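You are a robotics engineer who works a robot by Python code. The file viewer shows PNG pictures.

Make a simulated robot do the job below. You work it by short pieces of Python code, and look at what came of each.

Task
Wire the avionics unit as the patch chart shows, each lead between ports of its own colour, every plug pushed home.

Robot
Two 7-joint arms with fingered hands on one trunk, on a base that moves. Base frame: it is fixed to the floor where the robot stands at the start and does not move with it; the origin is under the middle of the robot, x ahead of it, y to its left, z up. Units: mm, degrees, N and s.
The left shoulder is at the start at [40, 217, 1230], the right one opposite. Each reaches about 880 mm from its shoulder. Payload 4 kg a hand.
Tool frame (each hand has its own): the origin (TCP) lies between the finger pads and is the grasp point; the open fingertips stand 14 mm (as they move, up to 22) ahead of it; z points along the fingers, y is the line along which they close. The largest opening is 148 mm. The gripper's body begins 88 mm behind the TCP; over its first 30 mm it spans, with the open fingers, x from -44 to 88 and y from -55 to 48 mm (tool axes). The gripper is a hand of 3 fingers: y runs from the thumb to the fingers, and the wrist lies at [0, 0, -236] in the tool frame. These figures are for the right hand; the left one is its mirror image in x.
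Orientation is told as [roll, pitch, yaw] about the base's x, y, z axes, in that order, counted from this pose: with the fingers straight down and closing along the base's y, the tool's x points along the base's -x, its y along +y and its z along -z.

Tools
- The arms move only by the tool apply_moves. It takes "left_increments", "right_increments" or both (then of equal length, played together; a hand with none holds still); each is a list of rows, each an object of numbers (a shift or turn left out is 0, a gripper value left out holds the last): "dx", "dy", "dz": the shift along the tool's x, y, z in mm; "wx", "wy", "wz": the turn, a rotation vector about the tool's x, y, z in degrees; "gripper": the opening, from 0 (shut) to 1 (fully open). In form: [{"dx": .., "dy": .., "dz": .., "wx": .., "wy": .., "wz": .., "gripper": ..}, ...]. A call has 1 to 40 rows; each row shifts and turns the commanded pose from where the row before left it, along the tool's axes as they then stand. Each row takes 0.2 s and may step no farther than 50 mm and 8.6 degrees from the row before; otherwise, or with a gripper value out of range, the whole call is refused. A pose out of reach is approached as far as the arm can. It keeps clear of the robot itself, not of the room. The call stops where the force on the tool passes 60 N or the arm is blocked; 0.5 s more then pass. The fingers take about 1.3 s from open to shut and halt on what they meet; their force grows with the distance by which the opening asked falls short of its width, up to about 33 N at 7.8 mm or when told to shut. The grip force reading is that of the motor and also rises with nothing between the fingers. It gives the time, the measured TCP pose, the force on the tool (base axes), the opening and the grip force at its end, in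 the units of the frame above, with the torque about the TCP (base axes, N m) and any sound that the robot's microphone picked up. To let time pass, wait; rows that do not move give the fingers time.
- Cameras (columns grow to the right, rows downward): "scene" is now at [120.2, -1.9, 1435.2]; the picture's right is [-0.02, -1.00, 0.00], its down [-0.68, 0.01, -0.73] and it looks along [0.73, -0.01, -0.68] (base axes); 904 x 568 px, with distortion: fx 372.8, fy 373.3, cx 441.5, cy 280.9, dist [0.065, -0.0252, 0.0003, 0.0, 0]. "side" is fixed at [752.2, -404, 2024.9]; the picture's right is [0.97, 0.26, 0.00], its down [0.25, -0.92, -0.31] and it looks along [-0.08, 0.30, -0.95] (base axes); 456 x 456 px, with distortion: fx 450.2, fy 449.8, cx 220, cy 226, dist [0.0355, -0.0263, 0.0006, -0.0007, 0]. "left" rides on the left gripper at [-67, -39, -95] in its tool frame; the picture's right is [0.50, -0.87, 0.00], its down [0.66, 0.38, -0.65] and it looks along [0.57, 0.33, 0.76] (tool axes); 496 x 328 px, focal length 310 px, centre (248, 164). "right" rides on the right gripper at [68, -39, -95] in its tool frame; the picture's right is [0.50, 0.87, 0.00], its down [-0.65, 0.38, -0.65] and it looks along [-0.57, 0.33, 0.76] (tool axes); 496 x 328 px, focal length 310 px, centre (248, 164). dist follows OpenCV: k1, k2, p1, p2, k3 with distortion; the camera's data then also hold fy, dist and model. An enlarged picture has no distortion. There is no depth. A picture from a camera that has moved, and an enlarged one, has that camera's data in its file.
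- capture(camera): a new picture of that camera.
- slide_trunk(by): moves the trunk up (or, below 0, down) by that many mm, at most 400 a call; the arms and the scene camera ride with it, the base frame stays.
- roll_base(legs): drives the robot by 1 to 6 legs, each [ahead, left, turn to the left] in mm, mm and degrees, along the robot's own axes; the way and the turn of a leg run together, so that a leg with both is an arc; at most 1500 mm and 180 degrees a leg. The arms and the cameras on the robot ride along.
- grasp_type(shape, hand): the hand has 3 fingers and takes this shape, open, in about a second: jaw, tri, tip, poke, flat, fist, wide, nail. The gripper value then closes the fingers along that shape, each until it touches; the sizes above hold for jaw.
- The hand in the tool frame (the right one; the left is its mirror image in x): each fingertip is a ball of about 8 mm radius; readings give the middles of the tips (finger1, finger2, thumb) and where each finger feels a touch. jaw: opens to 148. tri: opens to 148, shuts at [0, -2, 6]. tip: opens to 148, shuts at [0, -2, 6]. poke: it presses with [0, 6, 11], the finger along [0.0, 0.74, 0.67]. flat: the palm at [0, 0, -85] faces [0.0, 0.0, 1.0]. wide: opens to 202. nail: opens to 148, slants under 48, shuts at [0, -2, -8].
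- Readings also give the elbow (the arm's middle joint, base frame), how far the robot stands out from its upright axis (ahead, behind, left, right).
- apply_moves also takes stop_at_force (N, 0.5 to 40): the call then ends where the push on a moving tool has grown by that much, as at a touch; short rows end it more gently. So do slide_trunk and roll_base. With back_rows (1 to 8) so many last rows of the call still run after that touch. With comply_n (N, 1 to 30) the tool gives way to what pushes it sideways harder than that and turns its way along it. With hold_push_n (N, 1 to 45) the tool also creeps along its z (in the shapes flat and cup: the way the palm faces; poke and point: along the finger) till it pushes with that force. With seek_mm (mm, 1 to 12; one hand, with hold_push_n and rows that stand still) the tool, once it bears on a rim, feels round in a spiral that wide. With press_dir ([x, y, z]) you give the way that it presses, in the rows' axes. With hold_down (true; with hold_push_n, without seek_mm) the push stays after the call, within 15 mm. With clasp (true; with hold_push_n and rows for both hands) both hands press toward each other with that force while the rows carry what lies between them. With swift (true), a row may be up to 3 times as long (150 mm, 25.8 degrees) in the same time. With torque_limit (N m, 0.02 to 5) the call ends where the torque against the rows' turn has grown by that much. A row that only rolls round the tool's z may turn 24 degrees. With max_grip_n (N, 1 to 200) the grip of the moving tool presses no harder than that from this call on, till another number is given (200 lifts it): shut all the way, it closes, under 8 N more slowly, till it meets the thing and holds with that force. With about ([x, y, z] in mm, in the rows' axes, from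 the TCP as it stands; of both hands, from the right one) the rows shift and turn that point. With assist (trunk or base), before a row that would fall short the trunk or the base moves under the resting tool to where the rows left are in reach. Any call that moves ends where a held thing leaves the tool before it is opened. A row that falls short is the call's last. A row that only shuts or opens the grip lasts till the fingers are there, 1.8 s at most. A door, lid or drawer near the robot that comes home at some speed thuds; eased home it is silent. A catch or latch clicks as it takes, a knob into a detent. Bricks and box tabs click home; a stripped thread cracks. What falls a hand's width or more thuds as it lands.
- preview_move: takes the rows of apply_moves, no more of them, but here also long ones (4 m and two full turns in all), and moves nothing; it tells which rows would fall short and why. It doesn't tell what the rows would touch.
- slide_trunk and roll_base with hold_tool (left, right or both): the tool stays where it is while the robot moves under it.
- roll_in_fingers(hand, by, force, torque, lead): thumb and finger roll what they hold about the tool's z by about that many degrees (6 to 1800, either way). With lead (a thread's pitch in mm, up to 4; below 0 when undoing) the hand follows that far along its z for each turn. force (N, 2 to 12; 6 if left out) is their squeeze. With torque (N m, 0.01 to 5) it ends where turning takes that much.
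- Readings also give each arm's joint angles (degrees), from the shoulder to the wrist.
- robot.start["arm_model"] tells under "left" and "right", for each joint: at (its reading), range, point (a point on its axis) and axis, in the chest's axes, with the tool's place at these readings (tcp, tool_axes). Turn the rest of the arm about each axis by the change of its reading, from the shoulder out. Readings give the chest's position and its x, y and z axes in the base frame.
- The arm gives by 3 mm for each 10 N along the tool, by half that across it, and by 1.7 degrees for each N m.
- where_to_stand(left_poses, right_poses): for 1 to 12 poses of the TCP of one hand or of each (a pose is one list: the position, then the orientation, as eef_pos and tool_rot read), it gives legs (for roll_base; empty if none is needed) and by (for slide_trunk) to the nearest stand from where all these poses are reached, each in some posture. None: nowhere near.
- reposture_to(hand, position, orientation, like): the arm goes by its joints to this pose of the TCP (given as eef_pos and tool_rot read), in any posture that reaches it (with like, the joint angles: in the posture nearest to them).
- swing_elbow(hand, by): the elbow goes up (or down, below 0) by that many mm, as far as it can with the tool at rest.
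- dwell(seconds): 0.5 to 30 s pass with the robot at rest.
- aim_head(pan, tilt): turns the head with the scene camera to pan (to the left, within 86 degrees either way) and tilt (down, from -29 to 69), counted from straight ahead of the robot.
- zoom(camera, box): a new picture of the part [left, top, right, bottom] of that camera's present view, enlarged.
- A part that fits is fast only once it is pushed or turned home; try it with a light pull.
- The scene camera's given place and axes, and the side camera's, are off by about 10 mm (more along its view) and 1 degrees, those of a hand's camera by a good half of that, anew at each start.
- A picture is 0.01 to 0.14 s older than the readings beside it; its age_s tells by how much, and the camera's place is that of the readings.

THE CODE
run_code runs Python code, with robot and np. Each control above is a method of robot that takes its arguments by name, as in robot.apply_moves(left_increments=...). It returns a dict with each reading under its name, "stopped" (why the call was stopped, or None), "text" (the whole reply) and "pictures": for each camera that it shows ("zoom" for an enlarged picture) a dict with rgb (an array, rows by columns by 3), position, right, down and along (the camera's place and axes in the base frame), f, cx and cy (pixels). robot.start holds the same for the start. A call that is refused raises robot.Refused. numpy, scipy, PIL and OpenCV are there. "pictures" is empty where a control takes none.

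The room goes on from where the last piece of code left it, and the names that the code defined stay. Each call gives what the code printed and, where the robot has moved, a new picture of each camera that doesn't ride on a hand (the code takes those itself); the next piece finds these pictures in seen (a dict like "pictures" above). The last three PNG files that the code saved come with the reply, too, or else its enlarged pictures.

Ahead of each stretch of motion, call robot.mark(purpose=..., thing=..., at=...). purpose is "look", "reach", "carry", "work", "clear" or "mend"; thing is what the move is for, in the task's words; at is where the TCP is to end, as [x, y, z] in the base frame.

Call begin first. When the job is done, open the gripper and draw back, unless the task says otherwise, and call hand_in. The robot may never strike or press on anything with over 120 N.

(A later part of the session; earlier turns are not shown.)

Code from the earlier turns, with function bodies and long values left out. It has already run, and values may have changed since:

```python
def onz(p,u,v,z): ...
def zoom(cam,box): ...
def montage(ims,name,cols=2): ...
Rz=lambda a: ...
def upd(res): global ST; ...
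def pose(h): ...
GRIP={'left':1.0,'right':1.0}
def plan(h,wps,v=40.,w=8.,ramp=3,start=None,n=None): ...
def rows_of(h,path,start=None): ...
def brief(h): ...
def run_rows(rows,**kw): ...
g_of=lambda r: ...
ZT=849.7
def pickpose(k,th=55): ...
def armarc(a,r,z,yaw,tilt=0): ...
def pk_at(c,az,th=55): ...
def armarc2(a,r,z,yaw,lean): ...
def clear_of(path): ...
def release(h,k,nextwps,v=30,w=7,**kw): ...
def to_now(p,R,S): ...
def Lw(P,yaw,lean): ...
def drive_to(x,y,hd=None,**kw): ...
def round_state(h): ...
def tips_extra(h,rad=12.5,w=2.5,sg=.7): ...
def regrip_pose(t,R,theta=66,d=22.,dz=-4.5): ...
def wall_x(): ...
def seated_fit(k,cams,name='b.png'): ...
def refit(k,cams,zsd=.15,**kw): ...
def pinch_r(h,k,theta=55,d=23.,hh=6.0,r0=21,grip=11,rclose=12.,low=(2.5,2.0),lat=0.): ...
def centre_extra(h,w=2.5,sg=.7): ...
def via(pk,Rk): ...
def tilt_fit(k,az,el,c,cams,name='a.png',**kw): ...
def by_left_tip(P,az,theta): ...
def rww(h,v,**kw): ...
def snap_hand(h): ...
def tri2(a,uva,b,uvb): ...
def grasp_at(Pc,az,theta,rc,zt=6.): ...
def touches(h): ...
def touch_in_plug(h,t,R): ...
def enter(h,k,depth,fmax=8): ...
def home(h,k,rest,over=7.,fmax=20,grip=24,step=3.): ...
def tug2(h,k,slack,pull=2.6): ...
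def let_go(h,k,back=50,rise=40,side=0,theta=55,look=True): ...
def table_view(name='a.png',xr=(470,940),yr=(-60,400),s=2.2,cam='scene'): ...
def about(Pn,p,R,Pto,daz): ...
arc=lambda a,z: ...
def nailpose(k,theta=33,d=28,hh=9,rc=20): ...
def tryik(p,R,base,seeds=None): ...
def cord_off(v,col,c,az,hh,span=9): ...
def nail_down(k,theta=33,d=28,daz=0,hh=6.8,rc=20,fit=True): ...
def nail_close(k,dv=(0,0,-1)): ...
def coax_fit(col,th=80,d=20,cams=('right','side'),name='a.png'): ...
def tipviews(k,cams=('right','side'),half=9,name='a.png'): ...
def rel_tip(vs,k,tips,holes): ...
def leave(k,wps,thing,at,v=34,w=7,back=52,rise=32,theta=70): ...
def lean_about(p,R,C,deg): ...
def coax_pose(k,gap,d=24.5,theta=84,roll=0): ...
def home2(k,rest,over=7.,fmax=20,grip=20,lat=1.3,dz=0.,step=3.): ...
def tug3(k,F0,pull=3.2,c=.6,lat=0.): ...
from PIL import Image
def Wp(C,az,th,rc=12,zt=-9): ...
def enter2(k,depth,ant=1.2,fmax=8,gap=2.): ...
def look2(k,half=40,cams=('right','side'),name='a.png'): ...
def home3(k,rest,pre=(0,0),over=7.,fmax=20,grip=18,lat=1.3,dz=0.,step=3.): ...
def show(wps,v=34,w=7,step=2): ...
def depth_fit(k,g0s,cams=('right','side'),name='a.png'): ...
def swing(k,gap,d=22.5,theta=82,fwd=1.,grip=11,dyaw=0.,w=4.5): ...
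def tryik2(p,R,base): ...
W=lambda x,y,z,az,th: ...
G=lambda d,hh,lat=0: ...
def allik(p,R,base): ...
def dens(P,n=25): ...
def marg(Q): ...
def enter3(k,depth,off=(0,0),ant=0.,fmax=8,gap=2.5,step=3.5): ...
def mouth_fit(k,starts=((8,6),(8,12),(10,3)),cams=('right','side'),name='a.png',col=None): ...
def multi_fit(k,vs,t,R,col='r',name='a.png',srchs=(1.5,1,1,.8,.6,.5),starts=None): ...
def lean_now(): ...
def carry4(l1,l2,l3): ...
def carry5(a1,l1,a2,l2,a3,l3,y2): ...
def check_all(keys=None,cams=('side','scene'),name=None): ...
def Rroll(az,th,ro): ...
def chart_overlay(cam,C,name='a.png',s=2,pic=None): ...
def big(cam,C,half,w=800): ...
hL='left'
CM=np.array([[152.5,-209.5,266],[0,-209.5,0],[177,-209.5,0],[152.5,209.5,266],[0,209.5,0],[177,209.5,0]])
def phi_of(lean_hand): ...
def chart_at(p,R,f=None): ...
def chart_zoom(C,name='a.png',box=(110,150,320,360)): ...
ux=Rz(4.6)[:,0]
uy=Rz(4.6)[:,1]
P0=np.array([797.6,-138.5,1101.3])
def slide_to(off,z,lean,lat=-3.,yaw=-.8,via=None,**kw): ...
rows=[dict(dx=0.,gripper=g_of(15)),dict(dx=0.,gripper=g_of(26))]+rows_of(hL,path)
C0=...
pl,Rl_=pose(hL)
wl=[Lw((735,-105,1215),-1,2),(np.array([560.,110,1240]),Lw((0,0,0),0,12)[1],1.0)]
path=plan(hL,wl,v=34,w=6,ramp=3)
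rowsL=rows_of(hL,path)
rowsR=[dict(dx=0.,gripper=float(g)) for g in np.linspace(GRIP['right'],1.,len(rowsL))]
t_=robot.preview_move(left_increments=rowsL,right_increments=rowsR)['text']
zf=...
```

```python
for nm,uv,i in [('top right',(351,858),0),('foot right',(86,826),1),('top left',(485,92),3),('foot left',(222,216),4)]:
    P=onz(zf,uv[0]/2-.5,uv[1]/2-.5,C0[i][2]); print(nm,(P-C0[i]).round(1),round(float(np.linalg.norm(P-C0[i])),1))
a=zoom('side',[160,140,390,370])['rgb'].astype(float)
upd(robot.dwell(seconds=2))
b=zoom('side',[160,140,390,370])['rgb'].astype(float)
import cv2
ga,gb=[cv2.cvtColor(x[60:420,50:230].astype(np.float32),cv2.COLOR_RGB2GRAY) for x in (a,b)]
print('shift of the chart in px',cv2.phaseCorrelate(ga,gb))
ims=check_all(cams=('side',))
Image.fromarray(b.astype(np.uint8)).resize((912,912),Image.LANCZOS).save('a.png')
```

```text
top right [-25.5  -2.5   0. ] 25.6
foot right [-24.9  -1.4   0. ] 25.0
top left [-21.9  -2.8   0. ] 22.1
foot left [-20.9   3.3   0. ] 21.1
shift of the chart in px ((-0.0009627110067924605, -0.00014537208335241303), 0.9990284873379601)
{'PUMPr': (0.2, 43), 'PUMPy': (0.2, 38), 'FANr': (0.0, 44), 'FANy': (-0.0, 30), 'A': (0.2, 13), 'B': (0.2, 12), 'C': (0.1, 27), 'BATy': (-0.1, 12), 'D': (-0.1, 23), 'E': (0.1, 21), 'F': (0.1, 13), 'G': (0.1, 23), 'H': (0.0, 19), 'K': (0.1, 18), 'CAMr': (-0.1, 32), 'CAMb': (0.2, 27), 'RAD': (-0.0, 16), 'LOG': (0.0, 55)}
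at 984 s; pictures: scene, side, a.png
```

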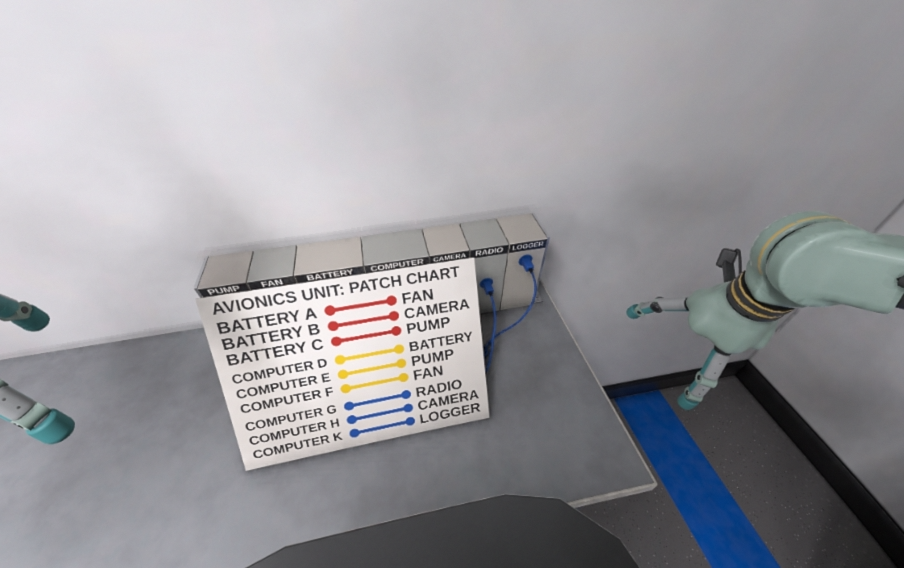

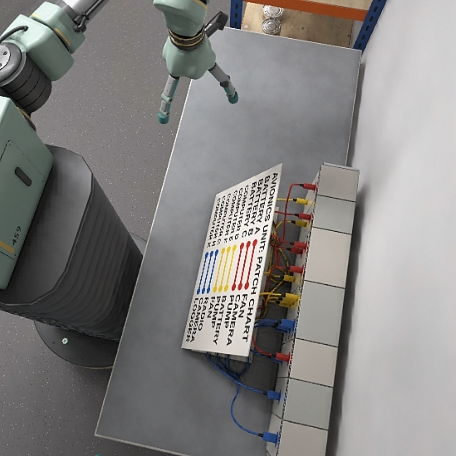

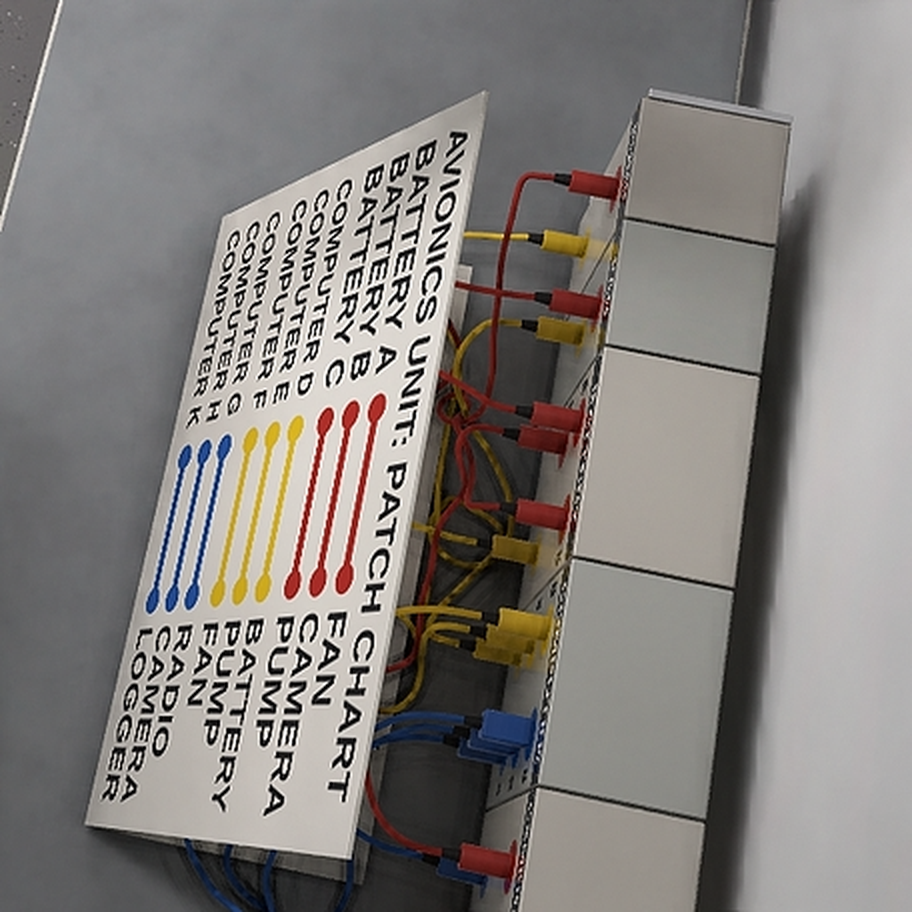

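```python
from PIL import Image
a = robot.capture(camera="scene")["pictures"]["scene"]["rgb"]
b = robot.capture(camera="side")["pictures"]["side"]["rgb"]
Image.fromarray(np.asarray(a).astype('uint8')).resize((1356,852), Image.LANCZOS).save("final_scene.png")
Image.fromarray(np.asarray(b).astype('uint8')).resize((912,912), Image.LANCZOS).save("final_side.png")
print(np.asarray(a).shape, np.asarray(b).shape)
```

```text
(568, 904, 3) (456, 456, 3)
at 984 s; pictures: final_scene.png, final_side.png
```

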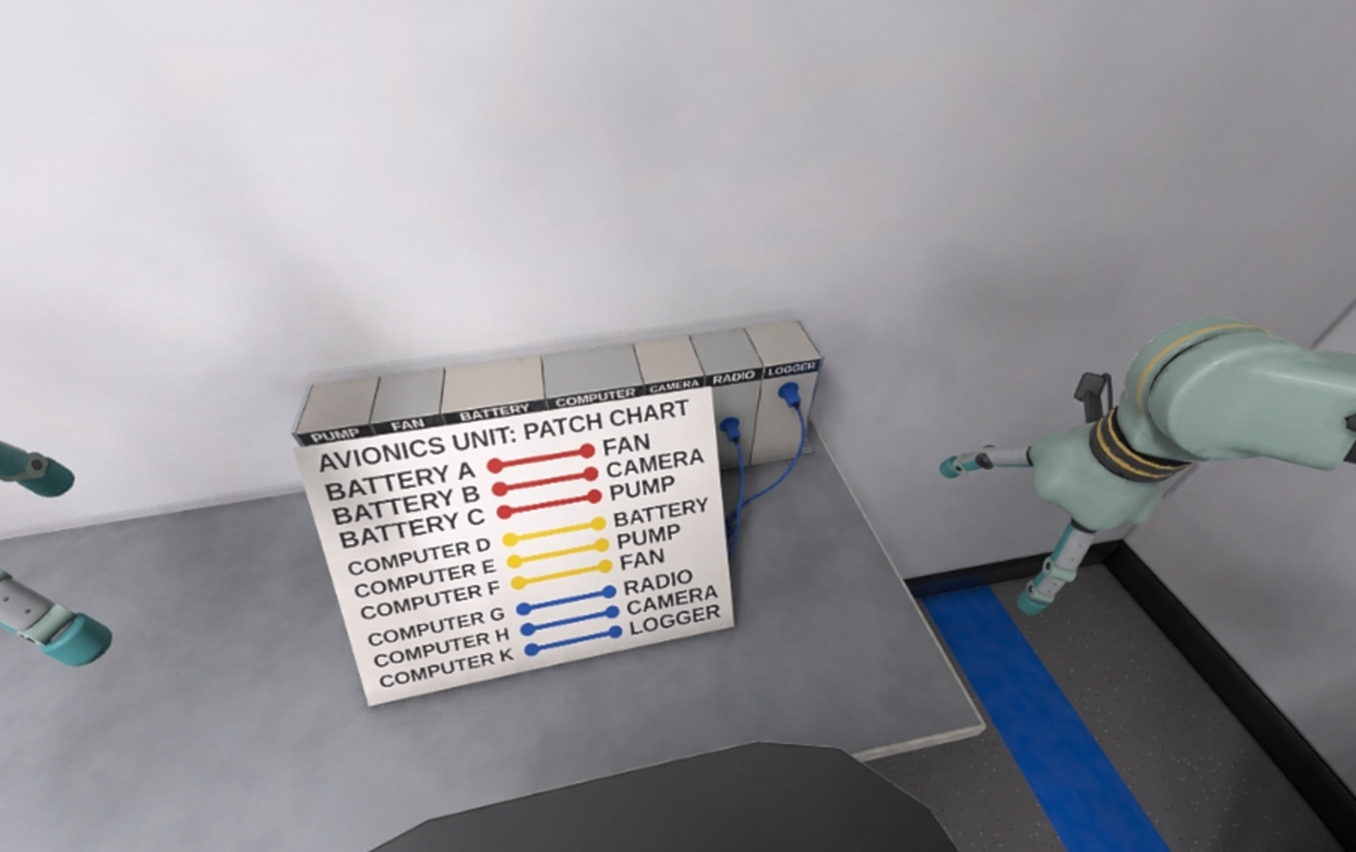

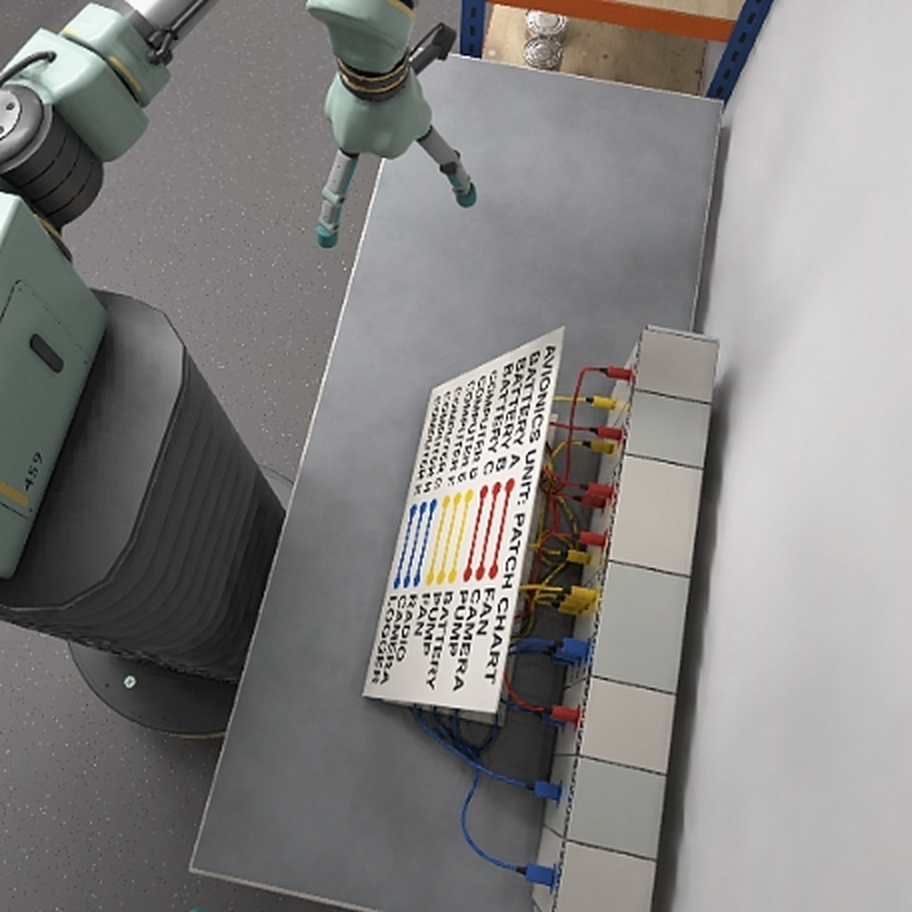

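Request:
hand_in()

```text
Handed in.
```

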